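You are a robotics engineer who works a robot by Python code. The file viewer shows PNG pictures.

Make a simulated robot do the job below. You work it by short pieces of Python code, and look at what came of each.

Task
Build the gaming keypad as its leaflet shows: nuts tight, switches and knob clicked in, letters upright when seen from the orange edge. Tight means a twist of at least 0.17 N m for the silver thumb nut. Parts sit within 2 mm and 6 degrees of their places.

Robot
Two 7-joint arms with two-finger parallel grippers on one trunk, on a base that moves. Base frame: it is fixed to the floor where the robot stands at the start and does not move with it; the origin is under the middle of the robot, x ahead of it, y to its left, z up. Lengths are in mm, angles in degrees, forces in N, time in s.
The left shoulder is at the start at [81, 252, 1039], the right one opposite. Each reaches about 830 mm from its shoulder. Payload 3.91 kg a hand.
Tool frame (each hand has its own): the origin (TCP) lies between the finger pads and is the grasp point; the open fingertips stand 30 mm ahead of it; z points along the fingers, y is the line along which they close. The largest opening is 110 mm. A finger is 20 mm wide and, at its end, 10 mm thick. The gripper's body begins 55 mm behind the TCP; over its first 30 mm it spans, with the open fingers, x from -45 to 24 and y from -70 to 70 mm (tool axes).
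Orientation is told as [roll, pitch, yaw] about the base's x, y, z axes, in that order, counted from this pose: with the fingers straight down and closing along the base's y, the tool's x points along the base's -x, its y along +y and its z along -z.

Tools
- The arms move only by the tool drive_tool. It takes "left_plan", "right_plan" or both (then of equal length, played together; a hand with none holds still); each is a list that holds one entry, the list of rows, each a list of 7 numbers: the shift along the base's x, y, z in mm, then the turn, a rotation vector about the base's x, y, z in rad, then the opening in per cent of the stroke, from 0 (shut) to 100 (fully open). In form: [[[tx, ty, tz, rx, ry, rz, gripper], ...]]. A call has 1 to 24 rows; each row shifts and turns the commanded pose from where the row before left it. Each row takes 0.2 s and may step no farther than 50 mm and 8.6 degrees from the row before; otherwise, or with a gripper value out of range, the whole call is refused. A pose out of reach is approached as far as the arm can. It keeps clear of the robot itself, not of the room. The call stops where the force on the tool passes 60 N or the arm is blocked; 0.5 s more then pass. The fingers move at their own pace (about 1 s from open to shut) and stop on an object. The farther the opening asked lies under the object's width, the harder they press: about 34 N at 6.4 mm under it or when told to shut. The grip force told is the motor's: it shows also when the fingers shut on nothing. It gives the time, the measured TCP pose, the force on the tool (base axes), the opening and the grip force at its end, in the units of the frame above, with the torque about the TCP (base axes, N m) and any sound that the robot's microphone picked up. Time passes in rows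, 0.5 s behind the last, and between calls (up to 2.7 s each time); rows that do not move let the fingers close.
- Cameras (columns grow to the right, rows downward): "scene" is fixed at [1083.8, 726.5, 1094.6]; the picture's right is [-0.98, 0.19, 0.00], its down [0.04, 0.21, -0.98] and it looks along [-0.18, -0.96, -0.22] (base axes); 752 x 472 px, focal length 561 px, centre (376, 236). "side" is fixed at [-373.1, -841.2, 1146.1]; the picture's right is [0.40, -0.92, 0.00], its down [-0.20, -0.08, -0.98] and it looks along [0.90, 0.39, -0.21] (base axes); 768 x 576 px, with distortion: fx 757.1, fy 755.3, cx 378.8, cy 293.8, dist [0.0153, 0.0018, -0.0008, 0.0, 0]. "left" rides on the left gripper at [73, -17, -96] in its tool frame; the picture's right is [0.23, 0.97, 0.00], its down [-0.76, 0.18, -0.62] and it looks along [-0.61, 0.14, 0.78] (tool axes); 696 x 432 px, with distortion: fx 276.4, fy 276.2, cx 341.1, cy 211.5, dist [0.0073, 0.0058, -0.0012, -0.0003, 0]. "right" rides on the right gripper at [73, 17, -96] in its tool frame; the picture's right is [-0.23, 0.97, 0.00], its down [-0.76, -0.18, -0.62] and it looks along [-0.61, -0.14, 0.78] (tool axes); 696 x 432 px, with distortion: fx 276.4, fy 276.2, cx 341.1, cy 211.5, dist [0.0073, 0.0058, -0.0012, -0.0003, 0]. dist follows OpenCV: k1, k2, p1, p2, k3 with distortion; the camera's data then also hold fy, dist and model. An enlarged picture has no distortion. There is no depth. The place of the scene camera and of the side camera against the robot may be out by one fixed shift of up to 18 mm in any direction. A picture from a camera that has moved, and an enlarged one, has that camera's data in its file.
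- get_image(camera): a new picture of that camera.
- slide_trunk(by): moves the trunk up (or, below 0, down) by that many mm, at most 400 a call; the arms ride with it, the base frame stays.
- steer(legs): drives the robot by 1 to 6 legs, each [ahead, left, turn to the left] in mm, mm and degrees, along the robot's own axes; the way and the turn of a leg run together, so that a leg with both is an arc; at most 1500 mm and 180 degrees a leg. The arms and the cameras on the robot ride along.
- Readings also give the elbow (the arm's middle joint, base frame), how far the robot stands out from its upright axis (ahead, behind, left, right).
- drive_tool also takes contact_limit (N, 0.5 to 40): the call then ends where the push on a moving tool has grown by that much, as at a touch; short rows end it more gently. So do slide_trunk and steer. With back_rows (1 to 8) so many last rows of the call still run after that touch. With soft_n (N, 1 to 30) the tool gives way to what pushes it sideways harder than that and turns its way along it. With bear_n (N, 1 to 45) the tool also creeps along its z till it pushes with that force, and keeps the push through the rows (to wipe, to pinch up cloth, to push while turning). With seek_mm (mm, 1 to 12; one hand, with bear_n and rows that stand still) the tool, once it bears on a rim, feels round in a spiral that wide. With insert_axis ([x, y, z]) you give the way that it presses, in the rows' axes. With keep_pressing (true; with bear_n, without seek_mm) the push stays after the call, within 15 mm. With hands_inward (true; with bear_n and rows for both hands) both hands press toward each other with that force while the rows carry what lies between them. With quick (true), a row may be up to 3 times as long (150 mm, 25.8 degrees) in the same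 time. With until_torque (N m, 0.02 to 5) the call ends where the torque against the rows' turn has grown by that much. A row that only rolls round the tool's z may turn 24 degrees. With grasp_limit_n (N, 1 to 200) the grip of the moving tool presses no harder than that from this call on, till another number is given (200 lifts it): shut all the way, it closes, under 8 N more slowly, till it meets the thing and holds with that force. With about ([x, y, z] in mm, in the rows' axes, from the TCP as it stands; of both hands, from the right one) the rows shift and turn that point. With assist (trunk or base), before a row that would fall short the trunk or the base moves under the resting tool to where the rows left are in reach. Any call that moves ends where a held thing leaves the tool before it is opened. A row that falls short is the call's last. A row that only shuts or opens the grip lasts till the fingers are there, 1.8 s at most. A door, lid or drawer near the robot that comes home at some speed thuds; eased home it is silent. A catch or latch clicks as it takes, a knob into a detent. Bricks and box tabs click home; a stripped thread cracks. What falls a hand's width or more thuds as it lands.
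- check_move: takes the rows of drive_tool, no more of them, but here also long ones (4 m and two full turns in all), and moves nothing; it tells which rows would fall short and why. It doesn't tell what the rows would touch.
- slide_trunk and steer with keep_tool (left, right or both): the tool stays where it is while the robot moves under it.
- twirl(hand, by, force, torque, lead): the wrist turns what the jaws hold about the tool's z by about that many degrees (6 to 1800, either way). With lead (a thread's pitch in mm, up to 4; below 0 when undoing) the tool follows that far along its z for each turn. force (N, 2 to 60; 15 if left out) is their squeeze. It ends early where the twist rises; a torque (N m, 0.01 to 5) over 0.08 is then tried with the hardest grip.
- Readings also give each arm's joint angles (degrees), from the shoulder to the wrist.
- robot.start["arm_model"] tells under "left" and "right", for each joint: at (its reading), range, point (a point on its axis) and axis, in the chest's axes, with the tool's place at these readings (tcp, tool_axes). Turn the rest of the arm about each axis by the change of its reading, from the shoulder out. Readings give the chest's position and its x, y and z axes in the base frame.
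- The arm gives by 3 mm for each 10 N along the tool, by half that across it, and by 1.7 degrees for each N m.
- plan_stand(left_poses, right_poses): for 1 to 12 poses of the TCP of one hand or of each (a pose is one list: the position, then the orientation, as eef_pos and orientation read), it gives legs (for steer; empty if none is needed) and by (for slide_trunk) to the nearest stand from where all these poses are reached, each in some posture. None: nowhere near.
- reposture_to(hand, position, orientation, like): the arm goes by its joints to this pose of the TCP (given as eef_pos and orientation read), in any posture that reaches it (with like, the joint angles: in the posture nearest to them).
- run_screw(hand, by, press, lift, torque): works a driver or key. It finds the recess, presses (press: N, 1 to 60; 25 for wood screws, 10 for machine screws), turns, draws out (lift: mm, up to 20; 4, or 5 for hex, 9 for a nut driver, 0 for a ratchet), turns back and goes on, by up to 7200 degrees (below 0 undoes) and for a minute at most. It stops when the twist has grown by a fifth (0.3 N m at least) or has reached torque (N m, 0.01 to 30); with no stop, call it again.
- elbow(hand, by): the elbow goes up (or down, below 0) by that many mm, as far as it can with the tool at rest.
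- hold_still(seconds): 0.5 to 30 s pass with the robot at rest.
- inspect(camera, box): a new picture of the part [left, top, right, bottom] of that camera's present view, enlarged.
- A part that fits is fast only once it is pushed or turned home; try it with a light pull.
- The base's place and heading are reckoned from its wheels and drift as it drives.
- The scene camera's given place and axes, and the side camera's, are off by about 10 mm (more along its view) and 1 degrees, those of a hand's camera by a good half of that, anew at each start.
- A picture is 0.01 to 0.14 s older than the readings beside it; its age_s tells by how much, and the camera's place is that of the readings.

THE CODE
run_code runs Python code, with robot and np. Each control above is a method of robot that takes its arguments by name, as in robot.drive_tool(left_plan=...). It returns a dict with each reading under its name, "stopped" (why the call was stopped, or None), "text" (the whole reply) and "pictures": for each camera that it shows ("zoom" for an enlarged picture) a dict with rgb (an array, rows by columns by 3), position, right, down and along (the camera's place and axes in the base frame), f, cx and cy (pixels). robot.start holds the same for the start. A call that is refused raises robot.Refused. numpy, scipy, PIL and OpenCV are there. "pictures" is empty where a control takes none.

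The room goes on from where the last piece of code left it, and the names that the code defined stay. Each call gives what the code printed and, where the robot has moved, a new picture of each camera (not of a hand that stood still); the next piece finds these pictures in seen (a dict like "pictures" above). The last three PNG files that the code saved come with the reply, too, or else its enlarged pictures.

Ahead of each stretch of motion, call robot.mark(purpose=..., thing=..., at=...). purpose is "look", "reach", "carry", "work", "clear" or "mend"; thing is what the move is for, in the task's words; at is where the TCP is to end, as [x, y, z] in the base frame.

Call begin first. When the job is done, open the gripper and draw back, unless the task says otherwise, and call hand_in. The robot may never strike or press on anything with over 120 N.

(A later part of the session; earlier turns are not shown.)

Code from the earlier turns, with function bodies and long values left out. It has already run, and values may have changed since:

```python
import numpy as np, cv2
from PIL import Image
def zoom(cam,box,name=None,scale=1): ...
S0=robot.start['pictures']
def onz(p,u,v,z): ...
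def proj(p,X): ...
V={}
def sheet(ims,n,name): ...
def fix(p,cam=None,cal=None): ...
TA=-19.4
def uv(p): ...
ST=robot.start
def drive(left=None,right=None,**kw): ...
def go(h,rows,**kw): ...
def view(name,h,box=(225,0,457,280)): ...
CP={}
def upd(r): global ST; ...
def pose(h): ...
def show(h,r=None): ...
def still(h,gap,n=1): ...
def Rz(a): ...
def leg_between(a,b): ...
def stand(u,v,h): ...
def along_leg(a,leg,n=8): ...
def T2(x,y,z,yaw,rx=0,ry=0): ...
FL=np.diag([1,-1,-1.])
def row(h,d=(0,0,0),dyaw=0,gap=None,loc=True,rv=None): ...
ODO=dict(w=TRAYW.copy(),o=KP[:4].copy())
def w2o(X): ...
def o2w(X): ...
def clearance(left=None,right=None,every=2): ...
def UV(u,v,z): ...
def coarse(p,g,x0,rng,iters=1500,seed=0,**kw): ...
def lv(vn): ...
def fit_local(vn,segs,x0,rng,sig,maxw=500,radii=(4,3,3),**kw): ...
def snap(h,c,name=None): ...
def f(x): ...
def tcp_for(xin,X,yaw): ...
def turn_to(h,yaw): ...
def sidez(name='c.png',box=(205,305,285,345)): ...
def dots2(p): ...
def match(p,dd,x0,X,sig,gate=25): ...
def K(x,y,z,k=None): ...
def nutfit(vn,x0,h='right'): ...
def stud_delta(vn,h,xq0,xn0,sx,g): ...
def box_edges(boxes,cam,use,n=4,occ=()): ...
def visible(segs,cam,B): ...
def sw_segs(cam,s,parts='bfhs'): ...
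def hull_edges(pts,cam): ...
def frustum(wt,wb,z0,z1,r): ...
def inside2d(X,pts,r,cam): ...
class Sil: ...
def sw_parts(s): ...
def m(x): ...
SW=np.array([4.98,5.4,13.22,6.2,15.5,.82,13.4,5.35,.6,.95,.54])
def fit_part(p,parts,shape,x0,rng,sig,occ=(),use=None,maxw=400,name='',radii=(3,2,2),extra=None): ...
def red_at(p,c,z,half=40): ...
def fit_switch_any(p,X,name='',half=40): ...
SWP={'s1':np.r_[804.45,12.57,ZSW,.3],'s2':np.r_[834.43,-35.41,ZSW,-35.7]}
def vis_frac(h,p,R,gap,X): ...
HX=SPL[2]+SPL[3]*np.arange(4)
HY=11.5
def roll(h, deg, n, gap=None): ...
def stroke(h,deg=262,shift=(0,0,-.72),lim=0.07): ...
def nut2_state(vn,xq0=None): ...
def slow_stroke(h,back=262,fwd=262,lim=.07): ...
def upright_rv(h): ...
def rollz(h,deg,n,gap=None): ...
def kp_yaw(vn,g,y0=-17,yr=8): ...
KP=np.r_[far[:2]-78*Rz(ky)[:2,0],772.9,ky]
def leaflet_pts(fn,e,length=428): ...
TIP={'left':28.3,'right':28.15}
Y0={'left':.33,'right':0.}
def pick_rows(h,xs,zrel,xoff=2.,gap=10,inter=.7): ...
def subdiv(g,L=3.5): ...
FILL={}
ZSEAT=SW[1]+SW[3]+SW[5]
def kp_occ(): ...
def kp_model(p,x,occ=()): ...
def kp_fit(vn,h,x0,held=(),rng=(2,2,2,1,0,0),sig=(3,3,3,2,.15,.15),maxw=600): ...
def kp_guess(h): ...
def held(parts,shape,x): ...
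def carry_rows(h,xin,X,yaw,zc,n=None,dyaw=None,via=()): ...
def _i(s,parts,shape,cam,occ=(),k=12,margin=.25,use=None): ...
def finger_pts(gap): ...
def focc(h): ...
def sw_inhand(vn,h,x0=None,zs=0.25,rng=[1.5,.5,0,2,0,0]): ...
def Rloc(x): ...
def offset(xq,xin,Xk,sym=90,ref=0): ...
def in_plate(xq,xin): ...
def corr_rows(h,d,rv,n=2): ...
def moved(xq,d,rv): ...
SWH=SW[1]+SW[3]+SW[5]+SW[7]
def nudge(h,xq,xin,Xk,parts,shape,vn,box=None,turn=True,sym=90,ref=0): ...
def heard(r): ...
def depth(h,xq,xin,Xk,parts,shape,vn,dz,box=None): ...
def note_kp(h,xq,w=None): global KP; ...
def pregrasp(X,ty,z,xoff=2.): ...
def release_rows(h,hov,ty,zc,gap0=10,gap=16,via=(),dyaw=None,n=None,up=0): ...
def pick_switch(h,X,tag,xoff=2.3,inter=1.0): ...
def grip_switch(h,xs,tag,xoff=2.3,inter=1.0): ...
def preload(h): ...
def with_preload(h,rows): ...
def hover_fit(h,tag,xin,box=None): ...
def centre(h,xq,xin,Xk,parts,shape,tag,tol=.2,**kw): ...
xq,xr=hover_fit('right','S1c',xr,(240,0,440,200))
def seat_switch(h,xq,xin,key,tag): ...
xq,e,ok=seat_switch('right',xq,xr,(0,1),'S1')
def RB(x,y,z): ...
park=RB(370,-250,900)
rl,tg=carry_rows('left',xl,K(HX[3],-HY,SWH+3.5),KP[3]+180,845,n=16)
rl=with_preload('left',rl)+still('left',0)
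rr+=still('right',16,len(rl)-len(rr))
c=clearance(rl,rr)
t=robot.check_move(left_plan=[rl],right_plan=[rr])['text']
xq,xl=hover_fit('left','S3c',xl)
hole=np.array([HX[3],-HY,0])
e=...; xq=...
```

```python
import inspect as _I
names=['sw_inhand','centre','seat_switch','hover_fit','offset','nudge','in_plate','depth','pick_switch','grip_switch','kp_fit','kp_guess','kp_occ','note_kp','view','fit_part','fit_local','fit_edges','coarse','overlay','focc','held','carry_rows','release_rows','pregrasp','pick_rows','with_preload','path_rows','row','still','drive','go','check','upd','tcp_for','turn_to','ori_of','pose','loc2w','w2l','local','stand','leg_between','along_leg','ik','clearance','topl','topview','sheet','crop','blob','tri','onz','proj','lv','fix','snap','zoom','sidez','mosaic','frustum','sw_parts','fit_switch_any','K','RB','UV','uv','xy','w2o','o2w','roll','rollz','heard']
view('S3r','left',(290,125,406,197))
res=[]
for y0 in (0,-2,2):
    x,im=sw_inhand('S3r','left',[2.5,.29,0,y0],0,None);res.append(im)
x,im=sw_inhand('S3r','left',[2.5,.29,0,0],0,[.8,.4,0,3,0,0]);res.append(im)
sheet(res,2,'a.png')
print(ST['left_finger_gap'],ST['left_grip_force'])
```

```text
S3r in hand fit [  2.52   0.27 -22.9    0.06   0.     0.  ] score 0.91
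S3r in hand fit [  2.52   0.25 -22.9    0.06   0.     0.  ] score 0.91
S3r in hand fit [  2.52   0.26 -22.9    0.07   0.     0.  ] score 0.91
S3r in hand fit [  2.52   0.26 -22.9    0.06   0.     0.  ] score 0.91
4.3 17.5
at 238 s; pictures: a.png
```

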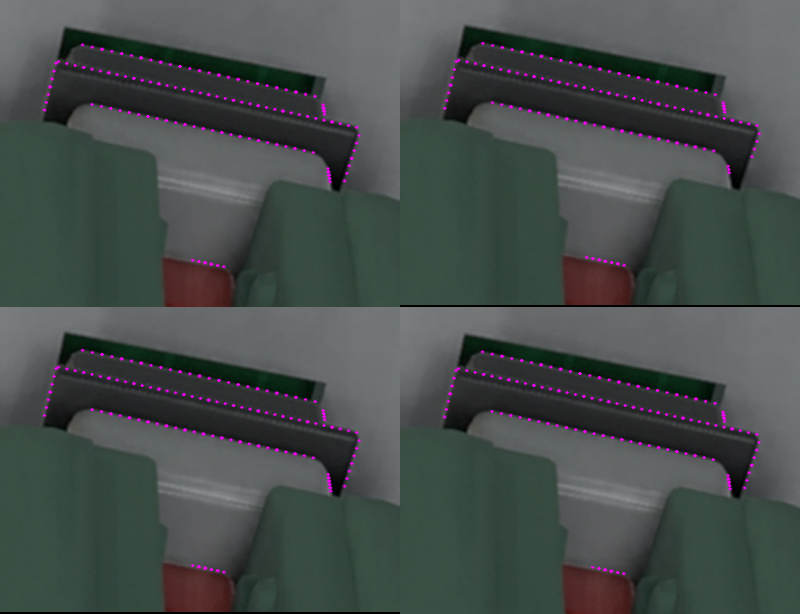

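```python
xl=np.array([2.52,.26,-22.9,.06,0,0])
robot.mark(purpose='carry',thing='switch',at=list(map(float,pose('left')[0]-[0,0,1])))
xq,e=centre('left',xq,xl,hole+[0,0,SWH+1],sw_parts,SW,'S3c')
if np.abs(e[:2]).max()<.25:
    xq,e,ok=seat_switch('left',xq,xl,(3,-1),'S3');print(ok,FILL,KP)
```

```text
left t 238.7 pos [956.67 -22.35 813.92] ori [  0.    -0.01 -17.35] F [0.6, -0.4, -0.1] T [0.01, 0.01, 0.01] gap 4.3 18.0 q [114.7, 35.5, -87.3, 122.8, -97.3, 91.9, 1.3] elbow [1255.0, -95.8, 999.7] | stopped: None
S3cn0 plate [  21.22  -11.1   -41.72 -179.73    0.21   -0.23] n 65 score 1.00
error [0.69 0.12 0.02] yaw -0.21
left t 238.9 pos [956.59 -22.33 814.03] ori [ -0.01  -0.03 -17.32] F [-0.6, 0.0, 0.6] T [0.0, 0.02, -0.02] gap 4.3 17.9 q [114.7, 35.5, -87.3, 122.8, -97.3, 91.9, 1.3] elbow [1255.0, -95.8, 999.7] | stopped: None
S3cn1 plate [  21.19  -11.2   -41.79 -179.85    0.21   -0.22] n 65 score 1.00
error [0.68 0.06 0.09] yaw -0.09
left t 239.4 pos [956.23 -23.57 813.55] ori [ -0.    -0.12 -17.4 ] F [0.6, -0.7, 0.0] T [-0.02, 0.0, -0.01] gap 4.3 17.5 q [114.7, 35.3, -87.3, 122.7, -97.3, 91.9, 1.3] elbow [1253.2, -96.8, 998.0] | stopped: None
S3cn2 plate [  20.23  -11.2   -41.75 -179.82    0.19   -0.23] n 62 score 1.00
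error [-0.29  0.04  0.04] yaw -0.12
left t 239.7 pos [956.32 -23.67 813.54] ori [ -0.01  -0.11 -17.39] F [0.1, -0.1, -0.3] T [0.03, 0.05, 0.02] gap 4.3 17.8 q [114.7, 35.3, -87.3, 122.7, -97.3, 91.9, 1.4] elbow [1253.2, -96.8, 998.0] | stopped: None
S3cn3 plate [  20.22  -11.26  -41.72 -179.84    0.17   -0.23] n 62 score 1.00
error [-0.29 -0.02  0.01] yaw -0.10
at 240 s; pictures: scene, side, a.png
```

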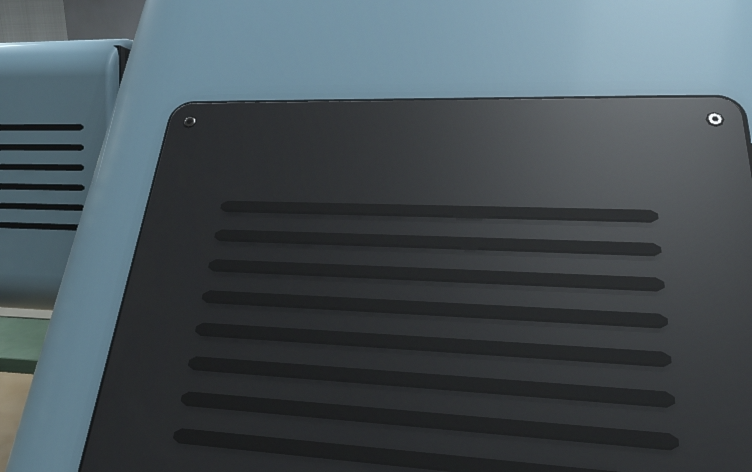

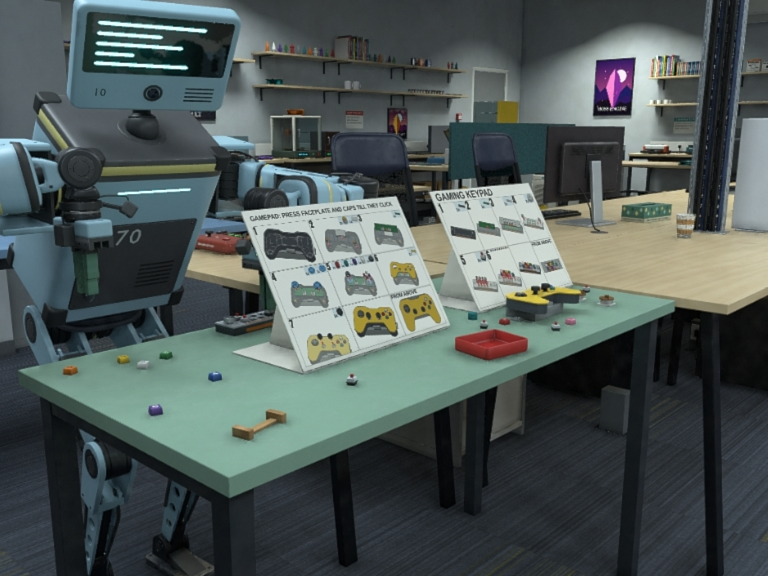

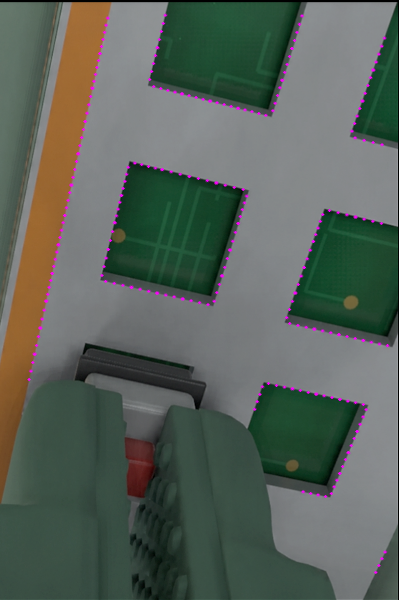

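```python
xq,e,ok=seat_switch('left',xq,xl,(3,-1),'S3');print(ok,FILL,KP)
```

```text
STOPPED stopped in row 6 (left hand): the force on the tool changed by as much as was asked; the commanded pose now lies on the row's line, as far along as the tool got
['heard: snap', "stopped in row 6 (left hand): the force on the tool changed by as much as was asked; the commanded pose now lies on the row's line, as far along as the tool got"] [-0.6, 0.5, -2.8]
pull [0.03, 0.07, -0.55] []
S3s plate [  20.62  -11.15  -35.63 -179.81    0.11   -0.23] n 55 score 1.00
off seat [0.08 0.05 0.26]
True {(0, -1): 'sw', (0, 1): 'sw', (3, -1): 'sw'} [940.35  -7.14 772.51 -17.16]
at 242 s; pictures: scene, left, side, a.png
```

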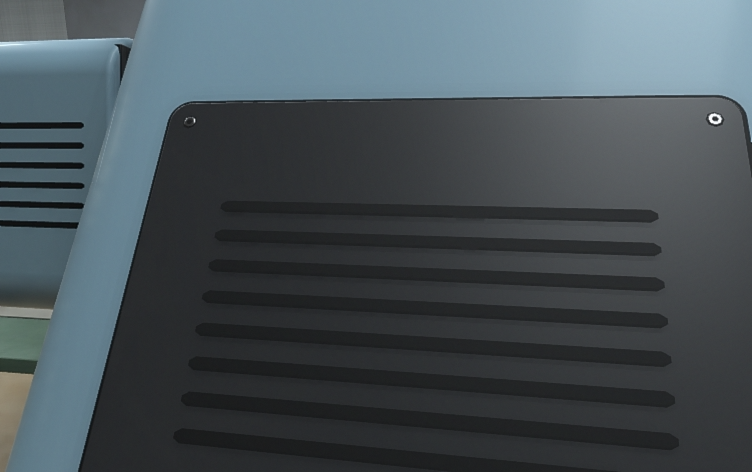

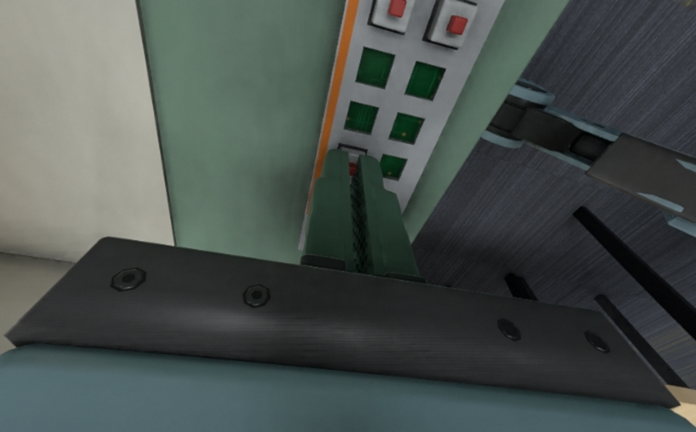

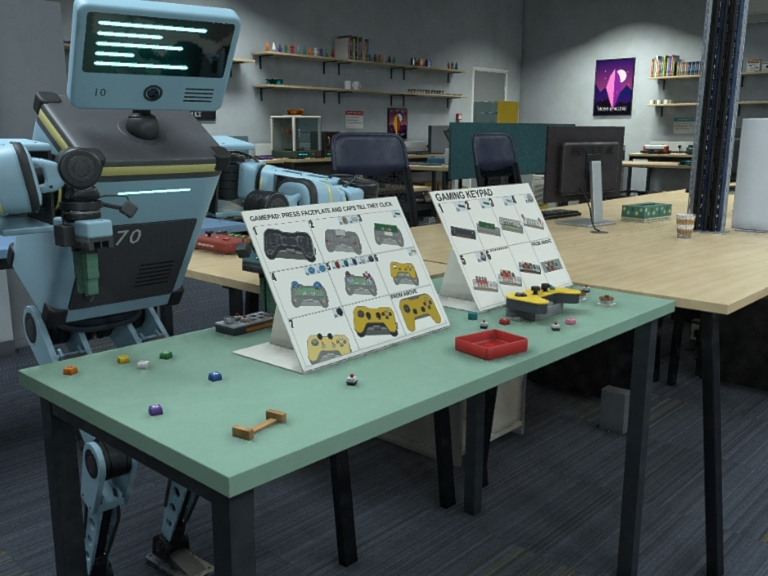

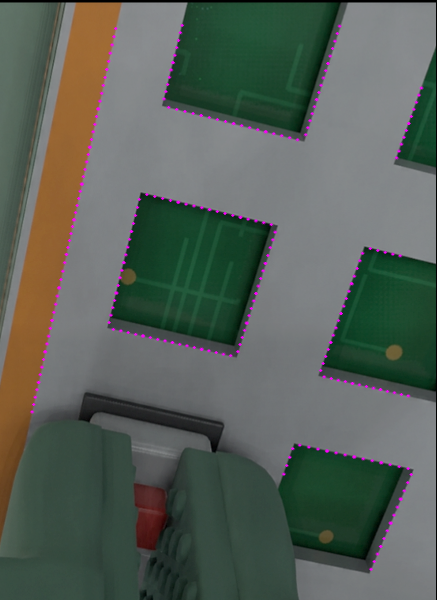

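```python
import types
out=[]
for k,v in list(globals().items()):
    if k.startswith('_') or isinstance(v,(types.FunctionType,types.ModuleType,type)): continue
    if isinstance(v,(int,float,np.floating)) and k.isupper(): out.append(f'{k}={v:.2f}')
    elif isinstance(v,(np.ndarray,list,tuple)) and (k.isupper() or 'tr' in k.lower()):
        try:
            a=np.array(v,float)
            if a.size<=14: out.append(f'{k}={np.round(a,2).tolist()}')
        except Exception: pass
    elif isinstance(v,dict) and k.isupper() and k not in('ST','V','F'): out.append(f'{k}:{str(v)[:700]}')
print('\n'.join(out))
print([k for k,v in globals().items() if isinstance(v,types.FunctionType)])
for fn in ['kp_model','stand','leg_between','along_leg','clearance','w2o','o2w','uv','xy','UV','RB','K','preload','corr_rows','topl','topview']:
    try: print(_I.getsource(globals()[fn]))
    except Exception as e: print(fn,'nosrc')
```

```text
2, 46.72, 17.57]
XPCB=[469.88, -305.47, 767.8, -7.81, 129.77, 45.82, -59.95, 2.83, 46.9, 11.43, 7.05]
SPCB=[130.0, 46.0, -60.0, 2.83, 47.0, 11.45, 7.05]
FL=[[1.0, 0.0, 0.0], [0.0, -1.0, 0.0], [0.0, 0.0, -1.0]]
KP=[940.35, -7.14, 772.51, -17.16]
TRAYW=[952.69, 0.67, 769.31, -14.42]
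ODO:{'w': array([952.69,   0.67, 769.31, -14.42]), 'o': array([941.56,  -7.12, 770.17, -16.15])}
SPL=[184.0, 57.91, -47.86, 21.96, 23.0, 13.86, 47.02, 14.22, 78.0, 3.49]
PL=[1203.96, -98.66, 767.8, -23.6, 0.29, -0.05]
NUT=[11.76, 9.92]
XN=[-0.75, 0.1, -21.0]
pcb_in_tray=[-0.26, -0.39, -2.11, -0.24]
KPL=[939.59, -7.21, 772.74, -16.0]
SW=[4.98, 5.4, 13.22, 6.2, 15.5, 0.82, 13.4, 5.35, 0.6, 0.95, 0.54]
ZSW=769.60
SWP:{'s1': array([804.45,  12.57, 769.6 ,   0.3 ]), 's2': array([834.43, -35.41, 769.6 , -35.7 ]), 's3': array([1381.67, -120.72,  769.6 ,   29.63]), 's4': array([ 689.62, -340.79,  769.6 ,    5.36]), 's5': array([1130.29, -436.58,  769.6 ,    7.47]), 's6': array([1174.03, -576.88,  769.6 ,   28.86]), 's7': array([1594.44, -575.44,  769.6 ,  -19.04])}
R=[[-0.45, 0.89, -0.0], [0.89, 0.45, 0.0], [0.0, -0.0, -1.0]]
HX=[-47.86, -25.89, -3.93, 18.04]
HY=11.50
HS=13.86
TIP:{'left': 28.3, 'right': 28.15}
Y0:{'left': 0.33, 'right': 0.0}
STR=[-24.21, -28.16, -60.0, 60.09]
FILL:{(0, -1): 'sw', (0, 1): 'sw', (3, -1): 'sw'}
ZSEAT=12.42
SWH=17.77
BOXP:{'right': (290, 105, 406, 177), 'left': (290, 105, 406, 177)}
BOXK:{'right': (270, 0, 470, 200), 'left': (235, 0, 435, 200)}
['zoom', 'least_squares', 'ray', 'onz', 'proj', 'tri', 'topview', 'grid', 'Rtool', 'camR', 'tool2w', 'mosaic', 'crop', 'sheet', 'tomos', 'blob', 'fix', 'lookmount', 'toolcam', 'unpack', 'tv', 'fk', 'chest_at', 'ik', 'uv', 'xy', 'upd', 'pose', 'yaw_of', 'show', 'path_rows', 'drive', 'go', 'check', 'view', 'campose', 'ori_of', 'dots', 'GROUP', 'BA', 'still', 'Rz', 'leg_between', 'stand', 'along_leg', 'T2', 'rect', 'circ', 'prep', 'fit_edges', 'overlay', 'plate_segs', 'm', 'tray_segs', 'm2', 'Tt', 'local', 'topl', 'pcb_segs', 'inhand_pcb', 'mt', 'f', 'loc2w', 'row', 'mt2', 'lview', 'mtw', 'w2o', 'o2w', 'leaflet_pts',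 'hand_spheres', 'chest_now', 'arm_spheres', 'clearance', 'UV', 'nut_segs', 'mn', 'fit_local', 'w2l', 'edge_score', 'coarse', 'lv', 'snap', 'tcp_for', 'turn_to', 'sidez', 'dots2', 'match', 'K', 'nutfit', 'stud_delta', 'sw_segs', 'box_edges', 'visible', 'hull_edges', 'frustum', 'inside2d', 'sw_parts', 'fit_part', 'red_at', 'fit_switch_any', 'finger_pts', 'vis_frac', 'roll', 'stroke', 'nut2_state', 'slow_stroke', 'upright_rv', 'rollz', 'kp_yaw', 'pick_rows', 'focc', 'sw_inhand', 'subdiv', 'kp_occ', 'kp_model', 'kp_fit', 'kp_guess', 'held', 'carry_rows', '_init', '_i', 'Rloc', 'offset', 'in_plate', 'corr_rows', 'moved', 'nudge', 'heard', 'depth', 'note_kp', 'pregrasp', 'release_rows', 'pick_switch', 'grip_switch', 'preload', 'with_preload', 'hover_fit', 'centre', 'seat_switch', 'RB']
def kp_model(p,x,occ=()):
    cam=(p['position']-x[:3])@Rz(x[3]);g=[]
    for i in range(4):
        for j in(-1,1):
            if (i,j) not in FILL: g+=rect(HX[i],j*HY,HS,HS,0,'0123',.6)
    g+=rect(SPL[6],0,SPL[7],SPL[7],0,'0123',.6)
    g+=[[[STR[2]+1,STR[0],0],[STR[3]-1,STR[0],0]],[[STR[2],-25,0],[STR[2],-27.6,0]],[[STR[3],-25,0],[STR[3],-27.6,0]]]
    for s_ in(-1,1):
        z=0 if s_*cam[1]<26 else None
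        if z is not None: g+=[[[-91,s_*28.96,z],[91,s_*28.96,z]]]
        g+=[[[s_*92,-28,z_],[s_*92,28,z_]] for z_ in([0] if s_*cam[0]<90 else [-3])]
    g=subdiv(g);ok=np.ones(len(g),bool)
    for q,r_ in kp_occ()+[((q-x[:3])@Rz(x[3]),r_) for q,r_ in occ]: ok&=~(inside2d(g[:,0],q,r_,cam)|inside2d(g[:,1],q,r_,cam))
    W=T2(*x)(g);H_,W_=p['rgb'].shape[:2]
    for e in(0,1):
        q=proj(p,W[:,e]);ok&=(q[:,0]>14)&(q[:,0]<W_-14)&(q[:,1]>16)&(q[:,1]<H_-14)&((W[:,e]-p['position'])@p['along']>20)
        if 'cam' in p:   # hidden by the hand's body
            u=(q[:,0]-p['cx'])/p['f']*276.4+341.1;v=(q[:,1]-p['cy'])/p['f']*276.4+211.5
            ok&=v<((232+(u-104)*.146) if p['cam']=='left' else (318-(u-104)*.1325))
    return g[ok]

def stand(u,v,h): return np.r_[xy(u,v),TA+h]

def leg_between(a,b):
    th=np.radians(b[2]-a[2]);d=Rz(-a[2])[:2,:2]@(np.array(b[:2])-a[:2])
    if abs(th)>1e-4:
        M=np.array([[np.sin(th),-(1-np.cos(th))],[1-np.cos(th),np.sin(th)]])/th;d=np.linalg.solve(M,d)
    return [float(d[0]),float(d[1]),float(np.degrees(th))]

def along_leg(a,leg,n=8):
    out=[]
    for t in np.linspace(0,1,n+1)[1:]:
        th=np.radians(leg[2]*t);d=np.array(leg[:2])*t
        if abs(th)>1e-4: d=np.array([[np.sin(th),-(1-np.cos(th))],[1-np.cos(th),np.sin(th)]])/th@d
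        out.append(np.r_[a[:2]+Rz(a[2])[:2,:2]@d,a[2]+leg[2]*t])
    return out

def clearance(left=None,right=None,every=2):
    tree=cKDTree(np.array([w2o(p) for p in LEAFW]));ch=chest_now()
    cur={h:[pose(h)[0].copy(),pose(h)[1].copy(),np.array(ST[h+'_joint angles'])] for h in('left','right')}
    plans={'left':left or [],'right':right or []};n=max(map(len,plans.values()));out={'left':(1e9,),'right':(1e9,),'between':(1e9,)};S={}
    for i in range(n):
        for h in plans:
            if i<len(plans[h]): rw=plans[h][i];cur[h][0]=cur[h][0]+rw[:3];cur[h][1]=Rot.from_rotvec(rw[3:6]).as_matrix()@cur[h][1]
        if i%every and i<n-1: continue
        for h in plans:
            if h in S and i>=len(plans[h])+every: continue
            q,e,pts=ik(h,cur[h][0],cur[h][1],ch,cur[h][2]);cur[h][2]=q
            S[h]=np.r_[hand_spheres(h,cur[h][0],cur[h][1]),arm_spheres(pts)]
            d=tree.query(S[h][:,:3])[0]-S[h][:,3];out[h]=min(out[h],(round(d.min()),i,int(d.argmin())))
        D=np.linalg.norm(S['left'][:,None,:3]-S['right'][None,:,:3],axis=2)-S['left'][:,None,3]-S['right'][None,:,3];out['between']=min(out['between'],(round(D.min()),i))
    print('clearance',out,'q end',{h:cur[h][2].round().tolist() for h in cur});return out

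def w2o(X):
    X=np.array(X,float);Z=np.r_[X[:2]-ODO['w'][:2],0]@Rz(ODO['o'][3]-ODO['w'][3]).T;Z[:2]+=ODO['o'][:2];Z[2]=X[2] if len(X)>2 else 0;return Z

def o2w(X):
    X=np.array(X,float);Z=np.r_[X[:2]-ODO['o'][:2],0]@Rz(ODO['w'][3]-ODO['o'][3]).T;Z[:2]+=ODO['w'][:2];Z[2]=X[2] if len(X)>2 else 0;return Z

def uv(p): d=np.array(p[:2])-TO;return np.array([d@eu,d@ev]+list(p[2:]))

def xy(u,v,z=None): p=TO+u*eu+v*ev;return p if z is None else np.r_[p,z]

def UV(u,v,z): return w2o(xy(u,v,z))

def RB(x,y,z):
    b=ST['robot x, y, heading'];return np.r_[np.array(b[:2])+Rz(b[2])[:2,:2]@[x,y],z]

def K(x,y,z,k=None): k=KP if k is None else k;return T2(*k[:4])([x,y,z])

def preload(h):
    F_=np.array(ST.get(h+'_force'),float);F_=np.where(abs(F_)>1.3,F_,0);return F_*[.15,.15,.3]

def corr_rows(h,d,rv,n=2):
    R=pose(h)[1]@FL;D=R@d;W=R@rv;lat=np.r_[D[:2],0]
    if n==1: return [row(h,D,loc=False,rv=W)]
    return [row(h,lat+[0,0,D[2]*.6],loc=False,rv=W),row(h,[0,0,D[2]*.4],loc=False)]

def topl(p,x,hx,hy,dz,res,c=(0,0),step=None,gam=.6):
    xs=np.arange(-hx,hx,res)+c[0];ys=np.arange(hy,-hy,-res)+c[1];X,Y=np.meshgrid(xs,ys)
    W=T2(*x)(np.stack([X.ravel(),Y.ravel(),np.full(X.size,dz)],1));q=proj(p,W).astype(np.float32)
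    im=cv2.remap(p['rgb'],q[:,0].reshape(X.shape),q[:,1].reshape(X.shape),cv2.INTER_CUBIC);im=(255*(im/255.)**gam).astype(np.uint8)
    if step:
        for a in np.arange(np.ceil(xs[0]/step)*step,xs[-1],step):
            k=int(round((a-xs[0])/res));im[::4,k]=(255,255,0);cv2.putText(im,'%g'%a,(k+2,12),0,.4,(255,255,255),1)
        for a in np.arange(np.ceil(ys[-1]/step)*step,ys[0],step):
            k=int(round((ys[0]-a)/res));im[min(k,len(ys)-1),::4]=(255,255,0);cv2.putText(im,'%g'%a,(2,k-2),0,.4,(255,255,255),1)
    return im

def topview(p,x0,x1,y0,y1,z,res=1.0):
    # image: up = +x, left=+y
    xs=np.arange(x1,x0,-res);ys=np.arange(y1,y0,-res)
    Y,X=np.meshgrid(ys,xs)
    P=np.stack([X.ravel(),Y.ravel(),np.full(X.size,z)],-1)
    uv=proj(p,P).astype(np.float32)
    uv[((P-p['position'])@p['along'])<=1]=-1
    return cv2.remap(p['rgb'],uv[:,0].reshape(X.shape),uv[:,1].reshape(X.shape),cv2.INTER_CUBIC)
at 242 s; pictures: none, as the robot has not moved
```

```python
print('\n'.join(o for o in out if '=' in o[:10])[:2500])
z=zoom('side',(195,295,295,345),'a.png')
```

```text
R0=[[-1.0, 0.0, 0.0], [0.0, 1.0, 0.0], [0.0, 0.0, -1.0]]
TO=[530.7, 212.5]
TA=-19.40
FGP=[9.86, 1.16, 28.4]
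XTR=[952.69, 0.67, 769.31, -14.42, 185.39, 58.39, 132.22, 46.72, 17.57]
XPCB=[469.88, -305.47, 767.8, -7.81, 129.77, 45.82, -59.95, 2.83, 46.9, 11.43, 7.05]
SPCB=[130.0, 46.0, -60.0, 2.83, 47.0, 11.45, 7.05]
FL=[[1.0, 0.0, 0.0], [0.0, -1.0, 0.0], [0.0, 0.0, -1.0]]
KP=[940.35, -7.14, 772.51, -17.16]
TRAYW=[952.69, 0.67, 769.31, -14.42]
SPL=[184.0, 57.91, -47.86, 21.96, 23.0, 13.86, 47.02, 14.22, 78.0, 3.49]
PL=[1203.96, -98.66, 767.8, -23.6, 0.29, -0.05]
NUT=[11.76, 9.92]
XN=[-0.75, 0.1, -21.0]
KPL=[939.59, -7.21, 772.74, -16.0]
SW=[4.98, 5.4, 13.22, 6.2, 15.5, 0.82, 13.4, 5.35, 0.6, 0.95, 0.54]
ZSW=769.60
R=[[-0.45, 0.89, -0.0], [0.89, 0.45, 0.0], [0.0, -0.0, -1.0]]
HX=[-47.86, -25.89, -3.93, 18.04]
HY=11.50
HS=13.86
STR=[-24.21, -28.16, -60.0, 60.09]
ZSEAT=12.42
SWH=17.77
at 242 s; pictures: a.png
```

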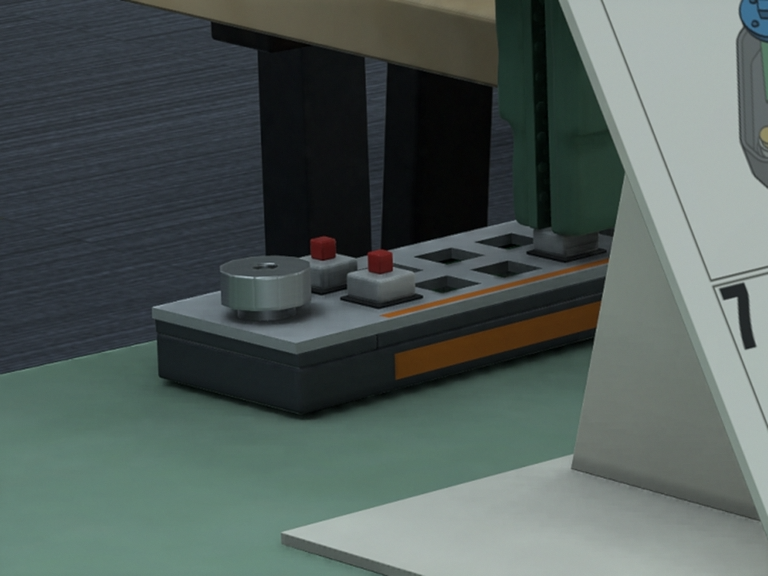

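```python
b=np.array(ST['robot x, y, heading']);bw=np.r_[o2w(b[:2])[:2],b[2]-ODO['o'][3]+ODO['w'][3]];print(uv(bw[:2]),bw[2]-TA)
WP=[bw,stand(120,-400,-90),stand(-580,300,0),stand(120,1000,90),stand(620,910,90)]
legs=[leg_between(a,b_) for a,b_ in zip(WP,WP[1:])];print(np.round(legs))
ims=[]
for cam in('scene','side'):
    p=fix(dict(S0[cam]),cam);im=np.ascontiguousarray((255*(p['rgb']/255.)**.7).astype(np.uint8))
    for a,l in zip(WP,legs):
        for s_ in along_leg(a,l,4):
            box=np.array([[200,330,0],[200,-330,0],[-315,-330,0],[-315,330,0]])@Rz(s_[2]).T+[s_[0],s_[1],0]
            if (((box-p['position'])@p['along'])>100).all(): cv2.polylines(im,[proj(p,box).astype(np.int32)],True,(255,255,0),1)
    ims.append(im)
Image.fromarray(ims[0]).resize((1128,708)).save('a.png');Image.fromarray(ims[1]).save('b.png')
```

```text
[ 374.41 -340.52] -90.4645931066656
[[  -58.  -255.     0.]
 [    0. -1100.    90.]
 [    0. -1100.    90.]
 [   90.  -500.     0.]]
at 242 s; pictures: a.png, b.png
```

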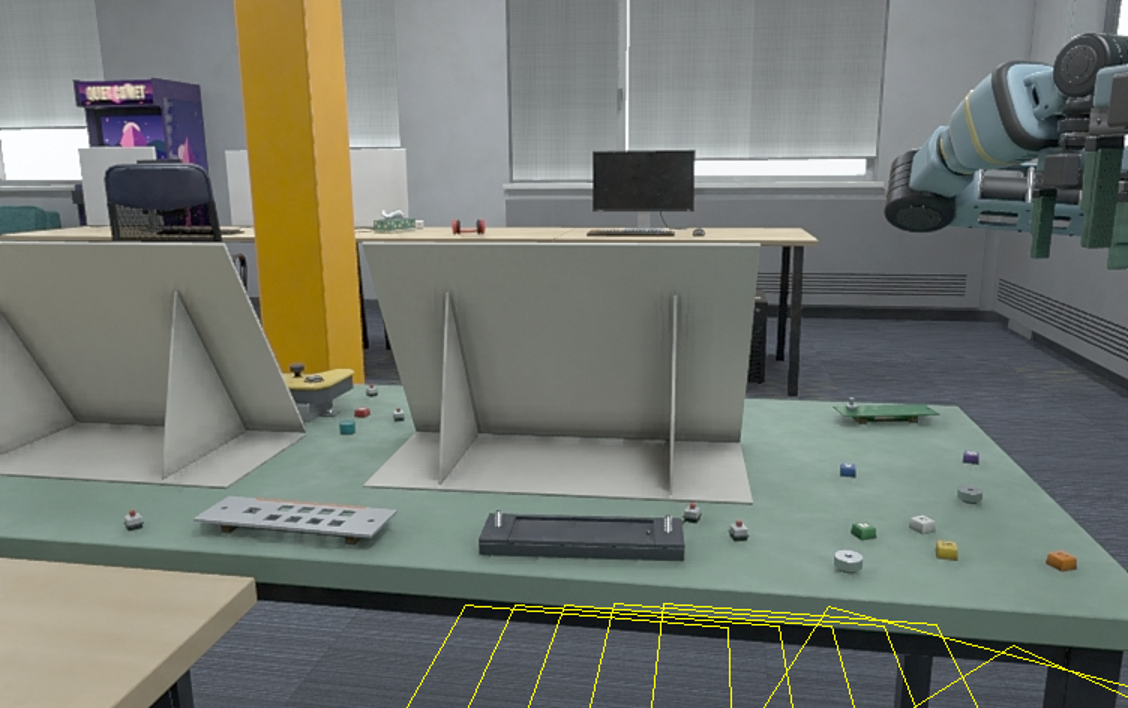

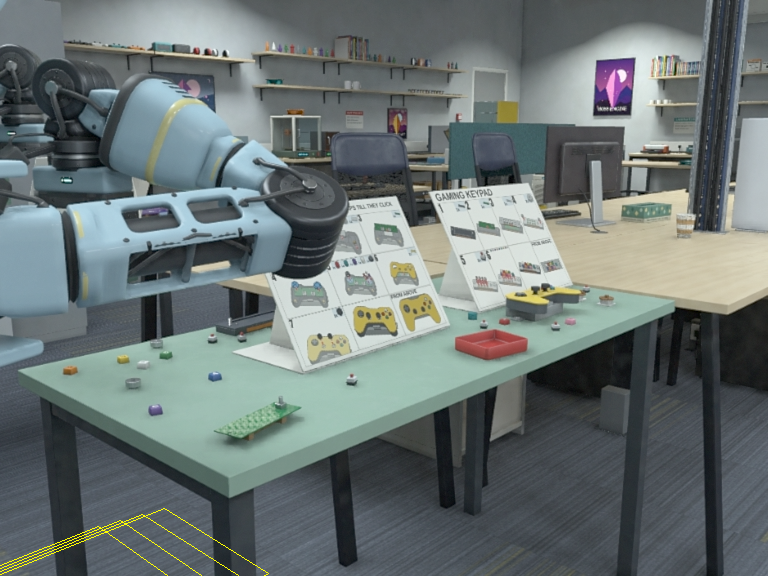

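```python
h='left'
p0,R0_=pose(h)
cen=T2(*xq)([-1.,0,0])           # plate centre in the hand's level frame
Rw=R0_@FL
dW=Rw@np.r_[cen[0],cen[1]-Y0[h],0];dW[2]=0
ztip=756.5; dz=(ztip-772.5)+(xq[2]+TIP[h])
print('shift',dW,'dz',dz)
robot.mark(purpose='reach',thing='keypad',at=list(map(float,p0+dW+[0,0,dz])))
rows=[row(h,gap=10),row(h,(0,0,5),gap=72),row(h,(0,0,4),gap=72),row(h,dW*.25+[0,0,1],gap=72,loc=False),row(h,dW*.45,gap=72,loc=False),row(h,dW*.3-[0,0,5],gap=72,loc=False)]
r=go(h,rows)
view('G0',h,(200,20,500,250));xq2,im=kp_fit('G0',h,kp_guess(h),rng=(3,3,3,1,0,0),maxw=700);Image.fromarray(im).save('a.png')
```

```text
shift [-17.21  17.41   0.  ] dz -23.327458859399837
left t 243.9 pos [937.55  -5.07 810.87] ori [  0.04  -0.12 -17.53] F [0.2, -0.2, 0.4] T [0.02, 0.0, 0.02] gap 71.9 0.0 q [114.3, 31.2, -87.3, 122.5, -97.8, 92.5, 5.1] elbow [1232.7, -96.9, 995.1] | stopped: None
G0 plate [  -1.91    0.08  -40.34 -179.79    0.03   -0.05] n 197 score 1.00
at 244 s; pictures: scene, left, side, a.png
```

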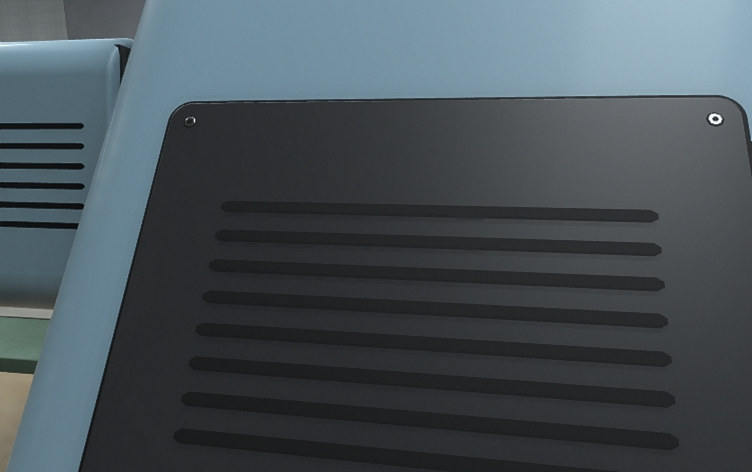

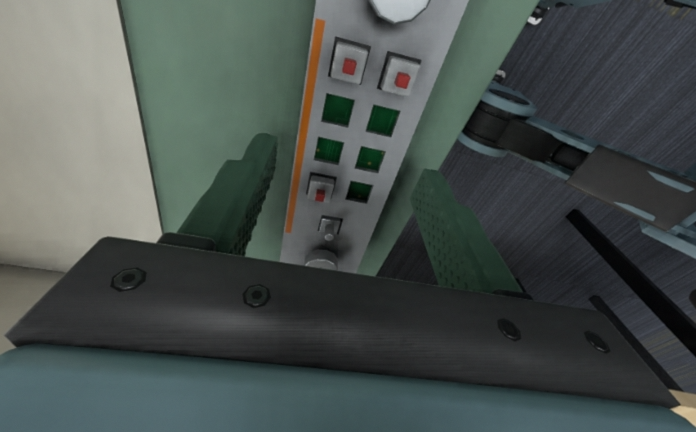

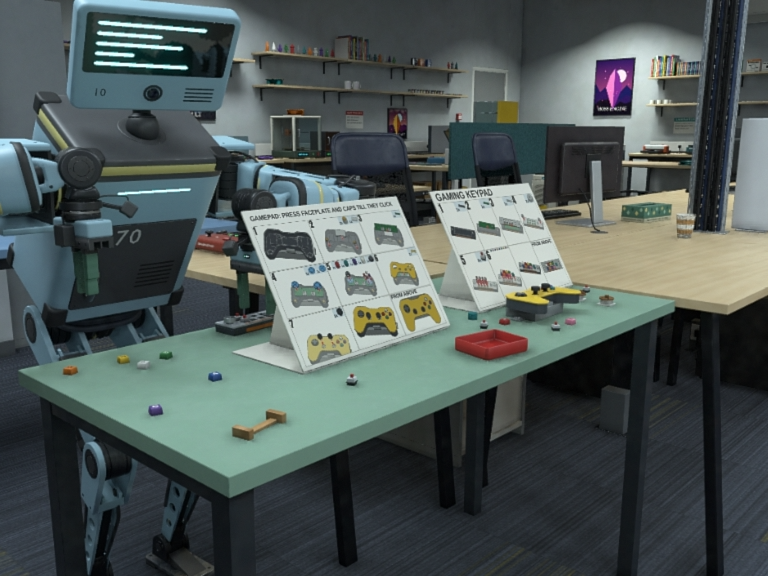

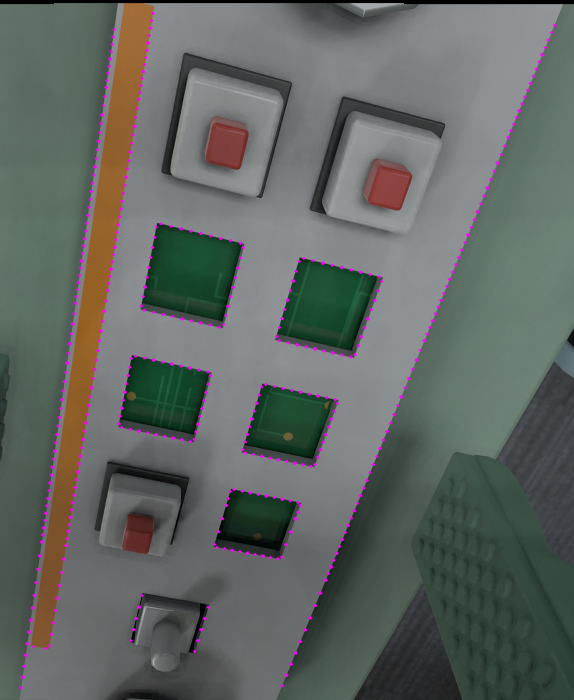

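```python
note_kp(h,xq2);KP_HOME_ODO=KP.copy()
dz=xq2[2]+TIP[h]-16
robot.mark(purpose='reach',thing='keypad',at=list(map(float,pose(h)[0]+[0,0,dz])))
r=go(h,[row(h,(0,xq2[1]-Y0[h],dz*.45)),row(h,(0,0,dz*.4)),row(h,(0,0,dz*.15)),row(h),row(h,gap=0)],grasp_limit_n=60)
if 54<ST['left_finger_gap']<60:
    robot.mark(purpose='carry',thing='keypad',at=list(map(float,pose(h)[0]+[0,0,65])))
    r=go(h,[row(h,(0,0,5)),row(h,(0,0,15)),row(h,(0,0,25)),row(h,(0,0,20))]+still(h,0,2));print(ST.get('left_mean force'),heard(r))
view('G1',h,(200,0,520,240));xk,im=kp_fit('G1',h,np.r_[xq2[:2],-TIP[h]+16,xq2[3:]],rng=(3,3,3,1,0,0),sig=(3,3,3,2,1,1),maxw=700);Image.fromarray(im).save('a.png')
```

```text
left t 245.7 pos [938.29  -4.53 786.02] ori [ -0.04  -0.1  -17.4 ] F [0.6, 0.5, -1.0] T [-0.08, 0.02, -0.03] gap 57.7 34.3 q [111.5, 31.2, -89.4, 121.9, -101.7, 90.7, 4.8] elbow [1235.4, -94.4, 978.4] | stopped: None
left t 247.2 pos [938.76  -3.61 849.42] ori [ -0.05  -0.02 -17.4 ] F [-0.3, -0.2, -6.7] T [0.02, 0.02, -0.01] gap 57.7 34.2 q [117.2, 31.1, -84.1, 123.4, -92.9, 95.2, 6.1] elbow [1229.6, -99.4, 1015.0] | stopped: None
[0.26, -0.19, -5.25] []
G1 plate [  -2.03    0.25  -13.76 -179.96    0.06   -0.11] n 146 score 0.98
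at 247 s; pictures: scene, left, side, a.png
```

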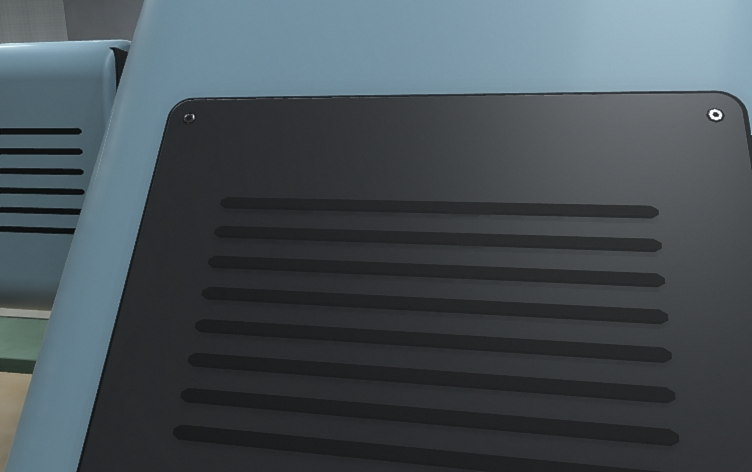

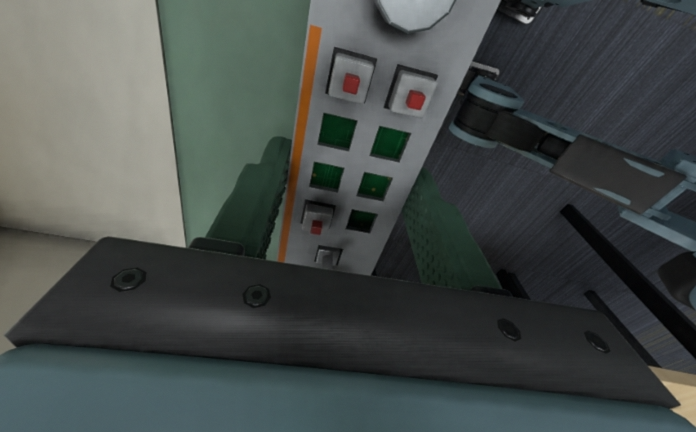

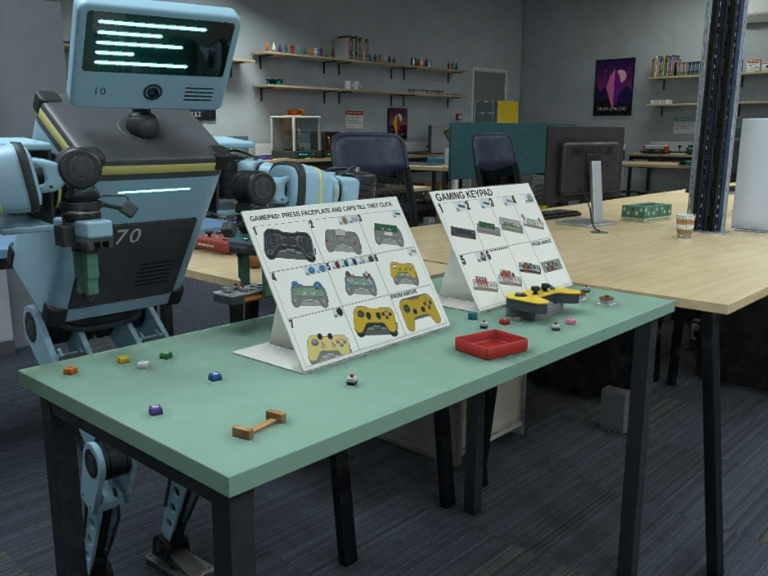

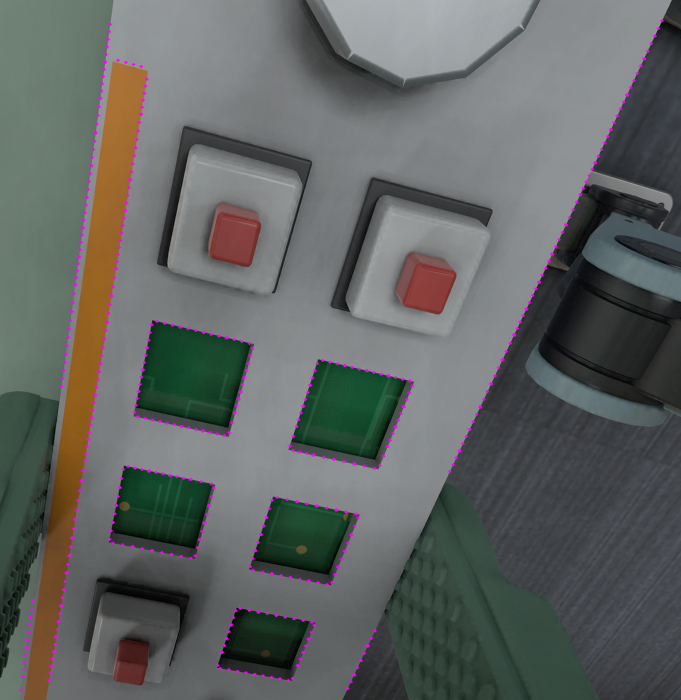

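```python
XK=xk.copy()
b=np.array(ST['robot x, y, heading']);bw=np.r_[o2w(b[:2])[:2],b[2]-ODO['o'][3]+ODO['w'][3]]
WP=[bw,stand(120,-400,-90),stand(-580,300,0),stand(120,1000,90)]
legs=[leg_between(a,b_) for a,b_ in zip(WP,WP[1:])];print(np.round(legs))
robot.mark(purpose='carry',thing='keypad',at=list(map(float,UV(24,600,850))))
r=upd(robot.steer(legs=legs));print(r['text'][:1800]);CP['left']=CP['right']=None
pr=robot.get_image(camera='right')['pictures']['right'];Image.fromarray(pr['rgb']).save('a.png')
```

```text
[[  -58.  -255.     0.]
 [    0. -1100.    90.]
 [    0. -1100.    90.]]
time_s: 288.7
left_eef_pos: [314.8, -305.1, 850.5]
left_orientation: [0.1, 0.0, 168.4]
left_force: [1.1, 0.3, -5.3]
left_ft_torque: [0.01, 0.03, -0.02]
left_finger_gap: 57.7
left_grip_force: 33.9
left_joint angles: [117.2, 31.1, -84.1, 123.3, -92.9, 95.2, 6.1]
left_elbow: [13.3, -240.7, 1016.1]
right_eef_pos: [638.4, -427.2, 899.7]
right_orientation: [-0.1, 0.1, -11.2]
right_force: [0.0, 0.1, -0.3]
right_ft_torque: [-0.01, 0.03, 0.0]
right_finger_gap: 15.6
right_grip_force: 0.1
right_joint angles: [119.0, 63.2, -74.9, 136.5, -83.2, 99.0, -21.1]
right_elbow: [879.9, -613.4, 1035.9]
trunk travel left (down, up): [-305.0, 210.0]
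robot x, y, heading: [293.0, -714.6, 74.1]
stands out: [458.0, 315.0, 462.0, 603.0]
chest position: [311.1, -652.9, 1054.2]
chest axes: [[0.2281, 0.8032, -0.5503], [-0.962, 0.273, -0.0003], [0.15, 0.5295, 0.835]]
cut short: leg 2, 3
at 289 s; pictures: scene, right, left, side, a.png
```

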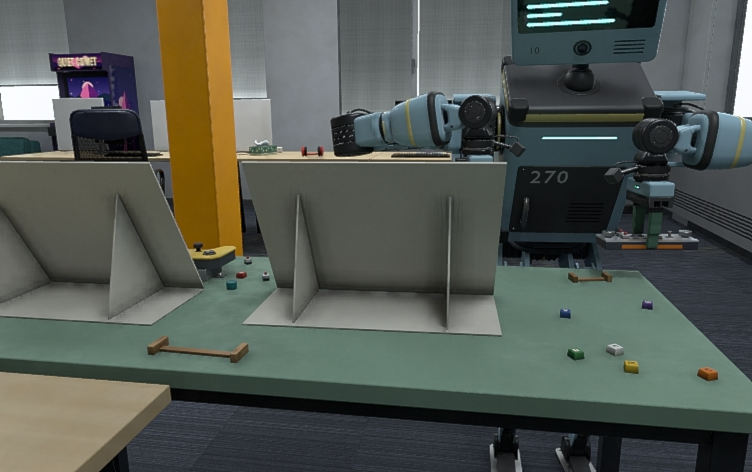

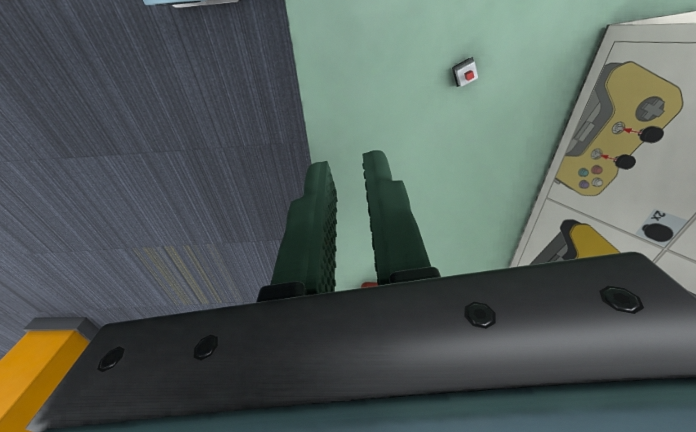

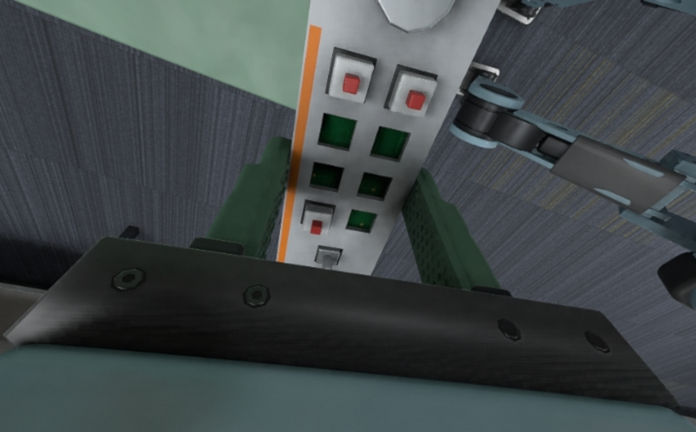

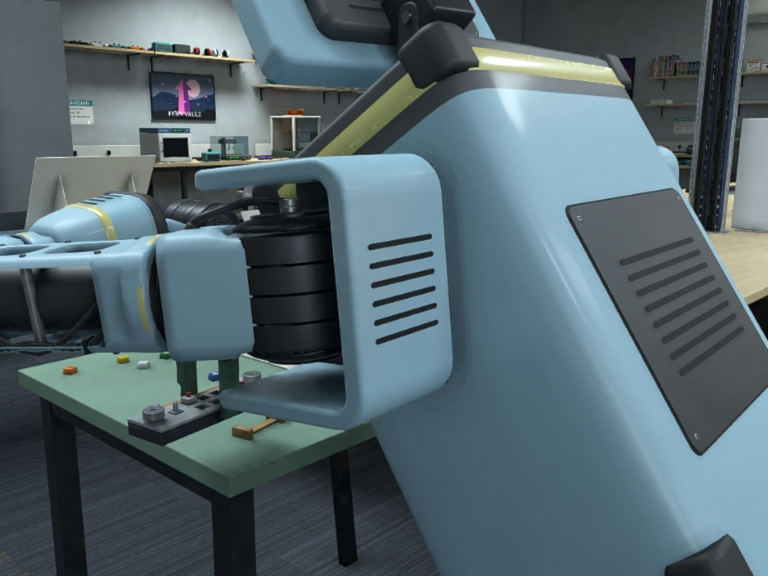

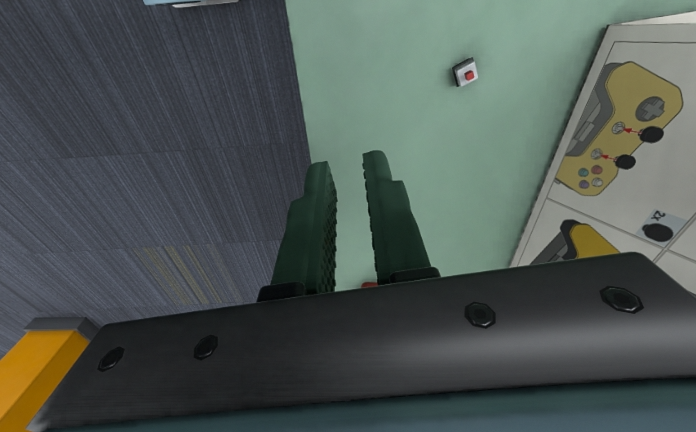

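```python
pr=fix(robot.get_image(camera='right')['pictures']['right'],'right',cal=np.zeros(6)) if False else robot.get_image(camera='right')['pictures']['right']
view('RS0','right',(260,0,520,200))
p=V['RS0'];Image.fromarray(p['rgb']).resize((1040,800)).save('a.png');print(p['rgb'].shape)
b=np.array(ST['robot x, y, heading']);print('odo uv',uv(o2w(b[:2])),b[2]-ODO['o'][3]+ODO['w'][3]-TA)
for nm,(c,z) in dict(e1=((285,0),752),e2=((311,165),752),s4=((469,76),768),l1=((608,25),752),l2=((510,265),752),p1=((35,318),0),p2=((87,318),0),p3=((97,330),0),p4=((24,329),60),p5=((76,330),60)).items():
    print(nm,uv(o2w(onz(pr,c[0],c[1],z))))
print('s4 world',uv(SWP['s4'][:3]))
```

```text
(1200, 1560, 3)
odo uv [118.55 953.37   0.  ] 95.23540689333439
e1 [266.13 595.16 752.  ]
e2 [395.23 593.16 752.  ]
s4 [318.27 462.78 768.  ]
l1 [294.9  365.18 752.  ]
l2 [557.99 348.95 752.  ]
p1 [1830.64 2631.72    0.  ]
p2 [1855.3  2311.03    0.  ]
p3 [2006.64 2337.91    0.  ]
p4 [1853.46 2663.65   60.  ]
p5 [1891.54 2360.23   60.  ]
s4 world [333.68 469.09 769.6 ]
at 289 s; pictures: a.png
```

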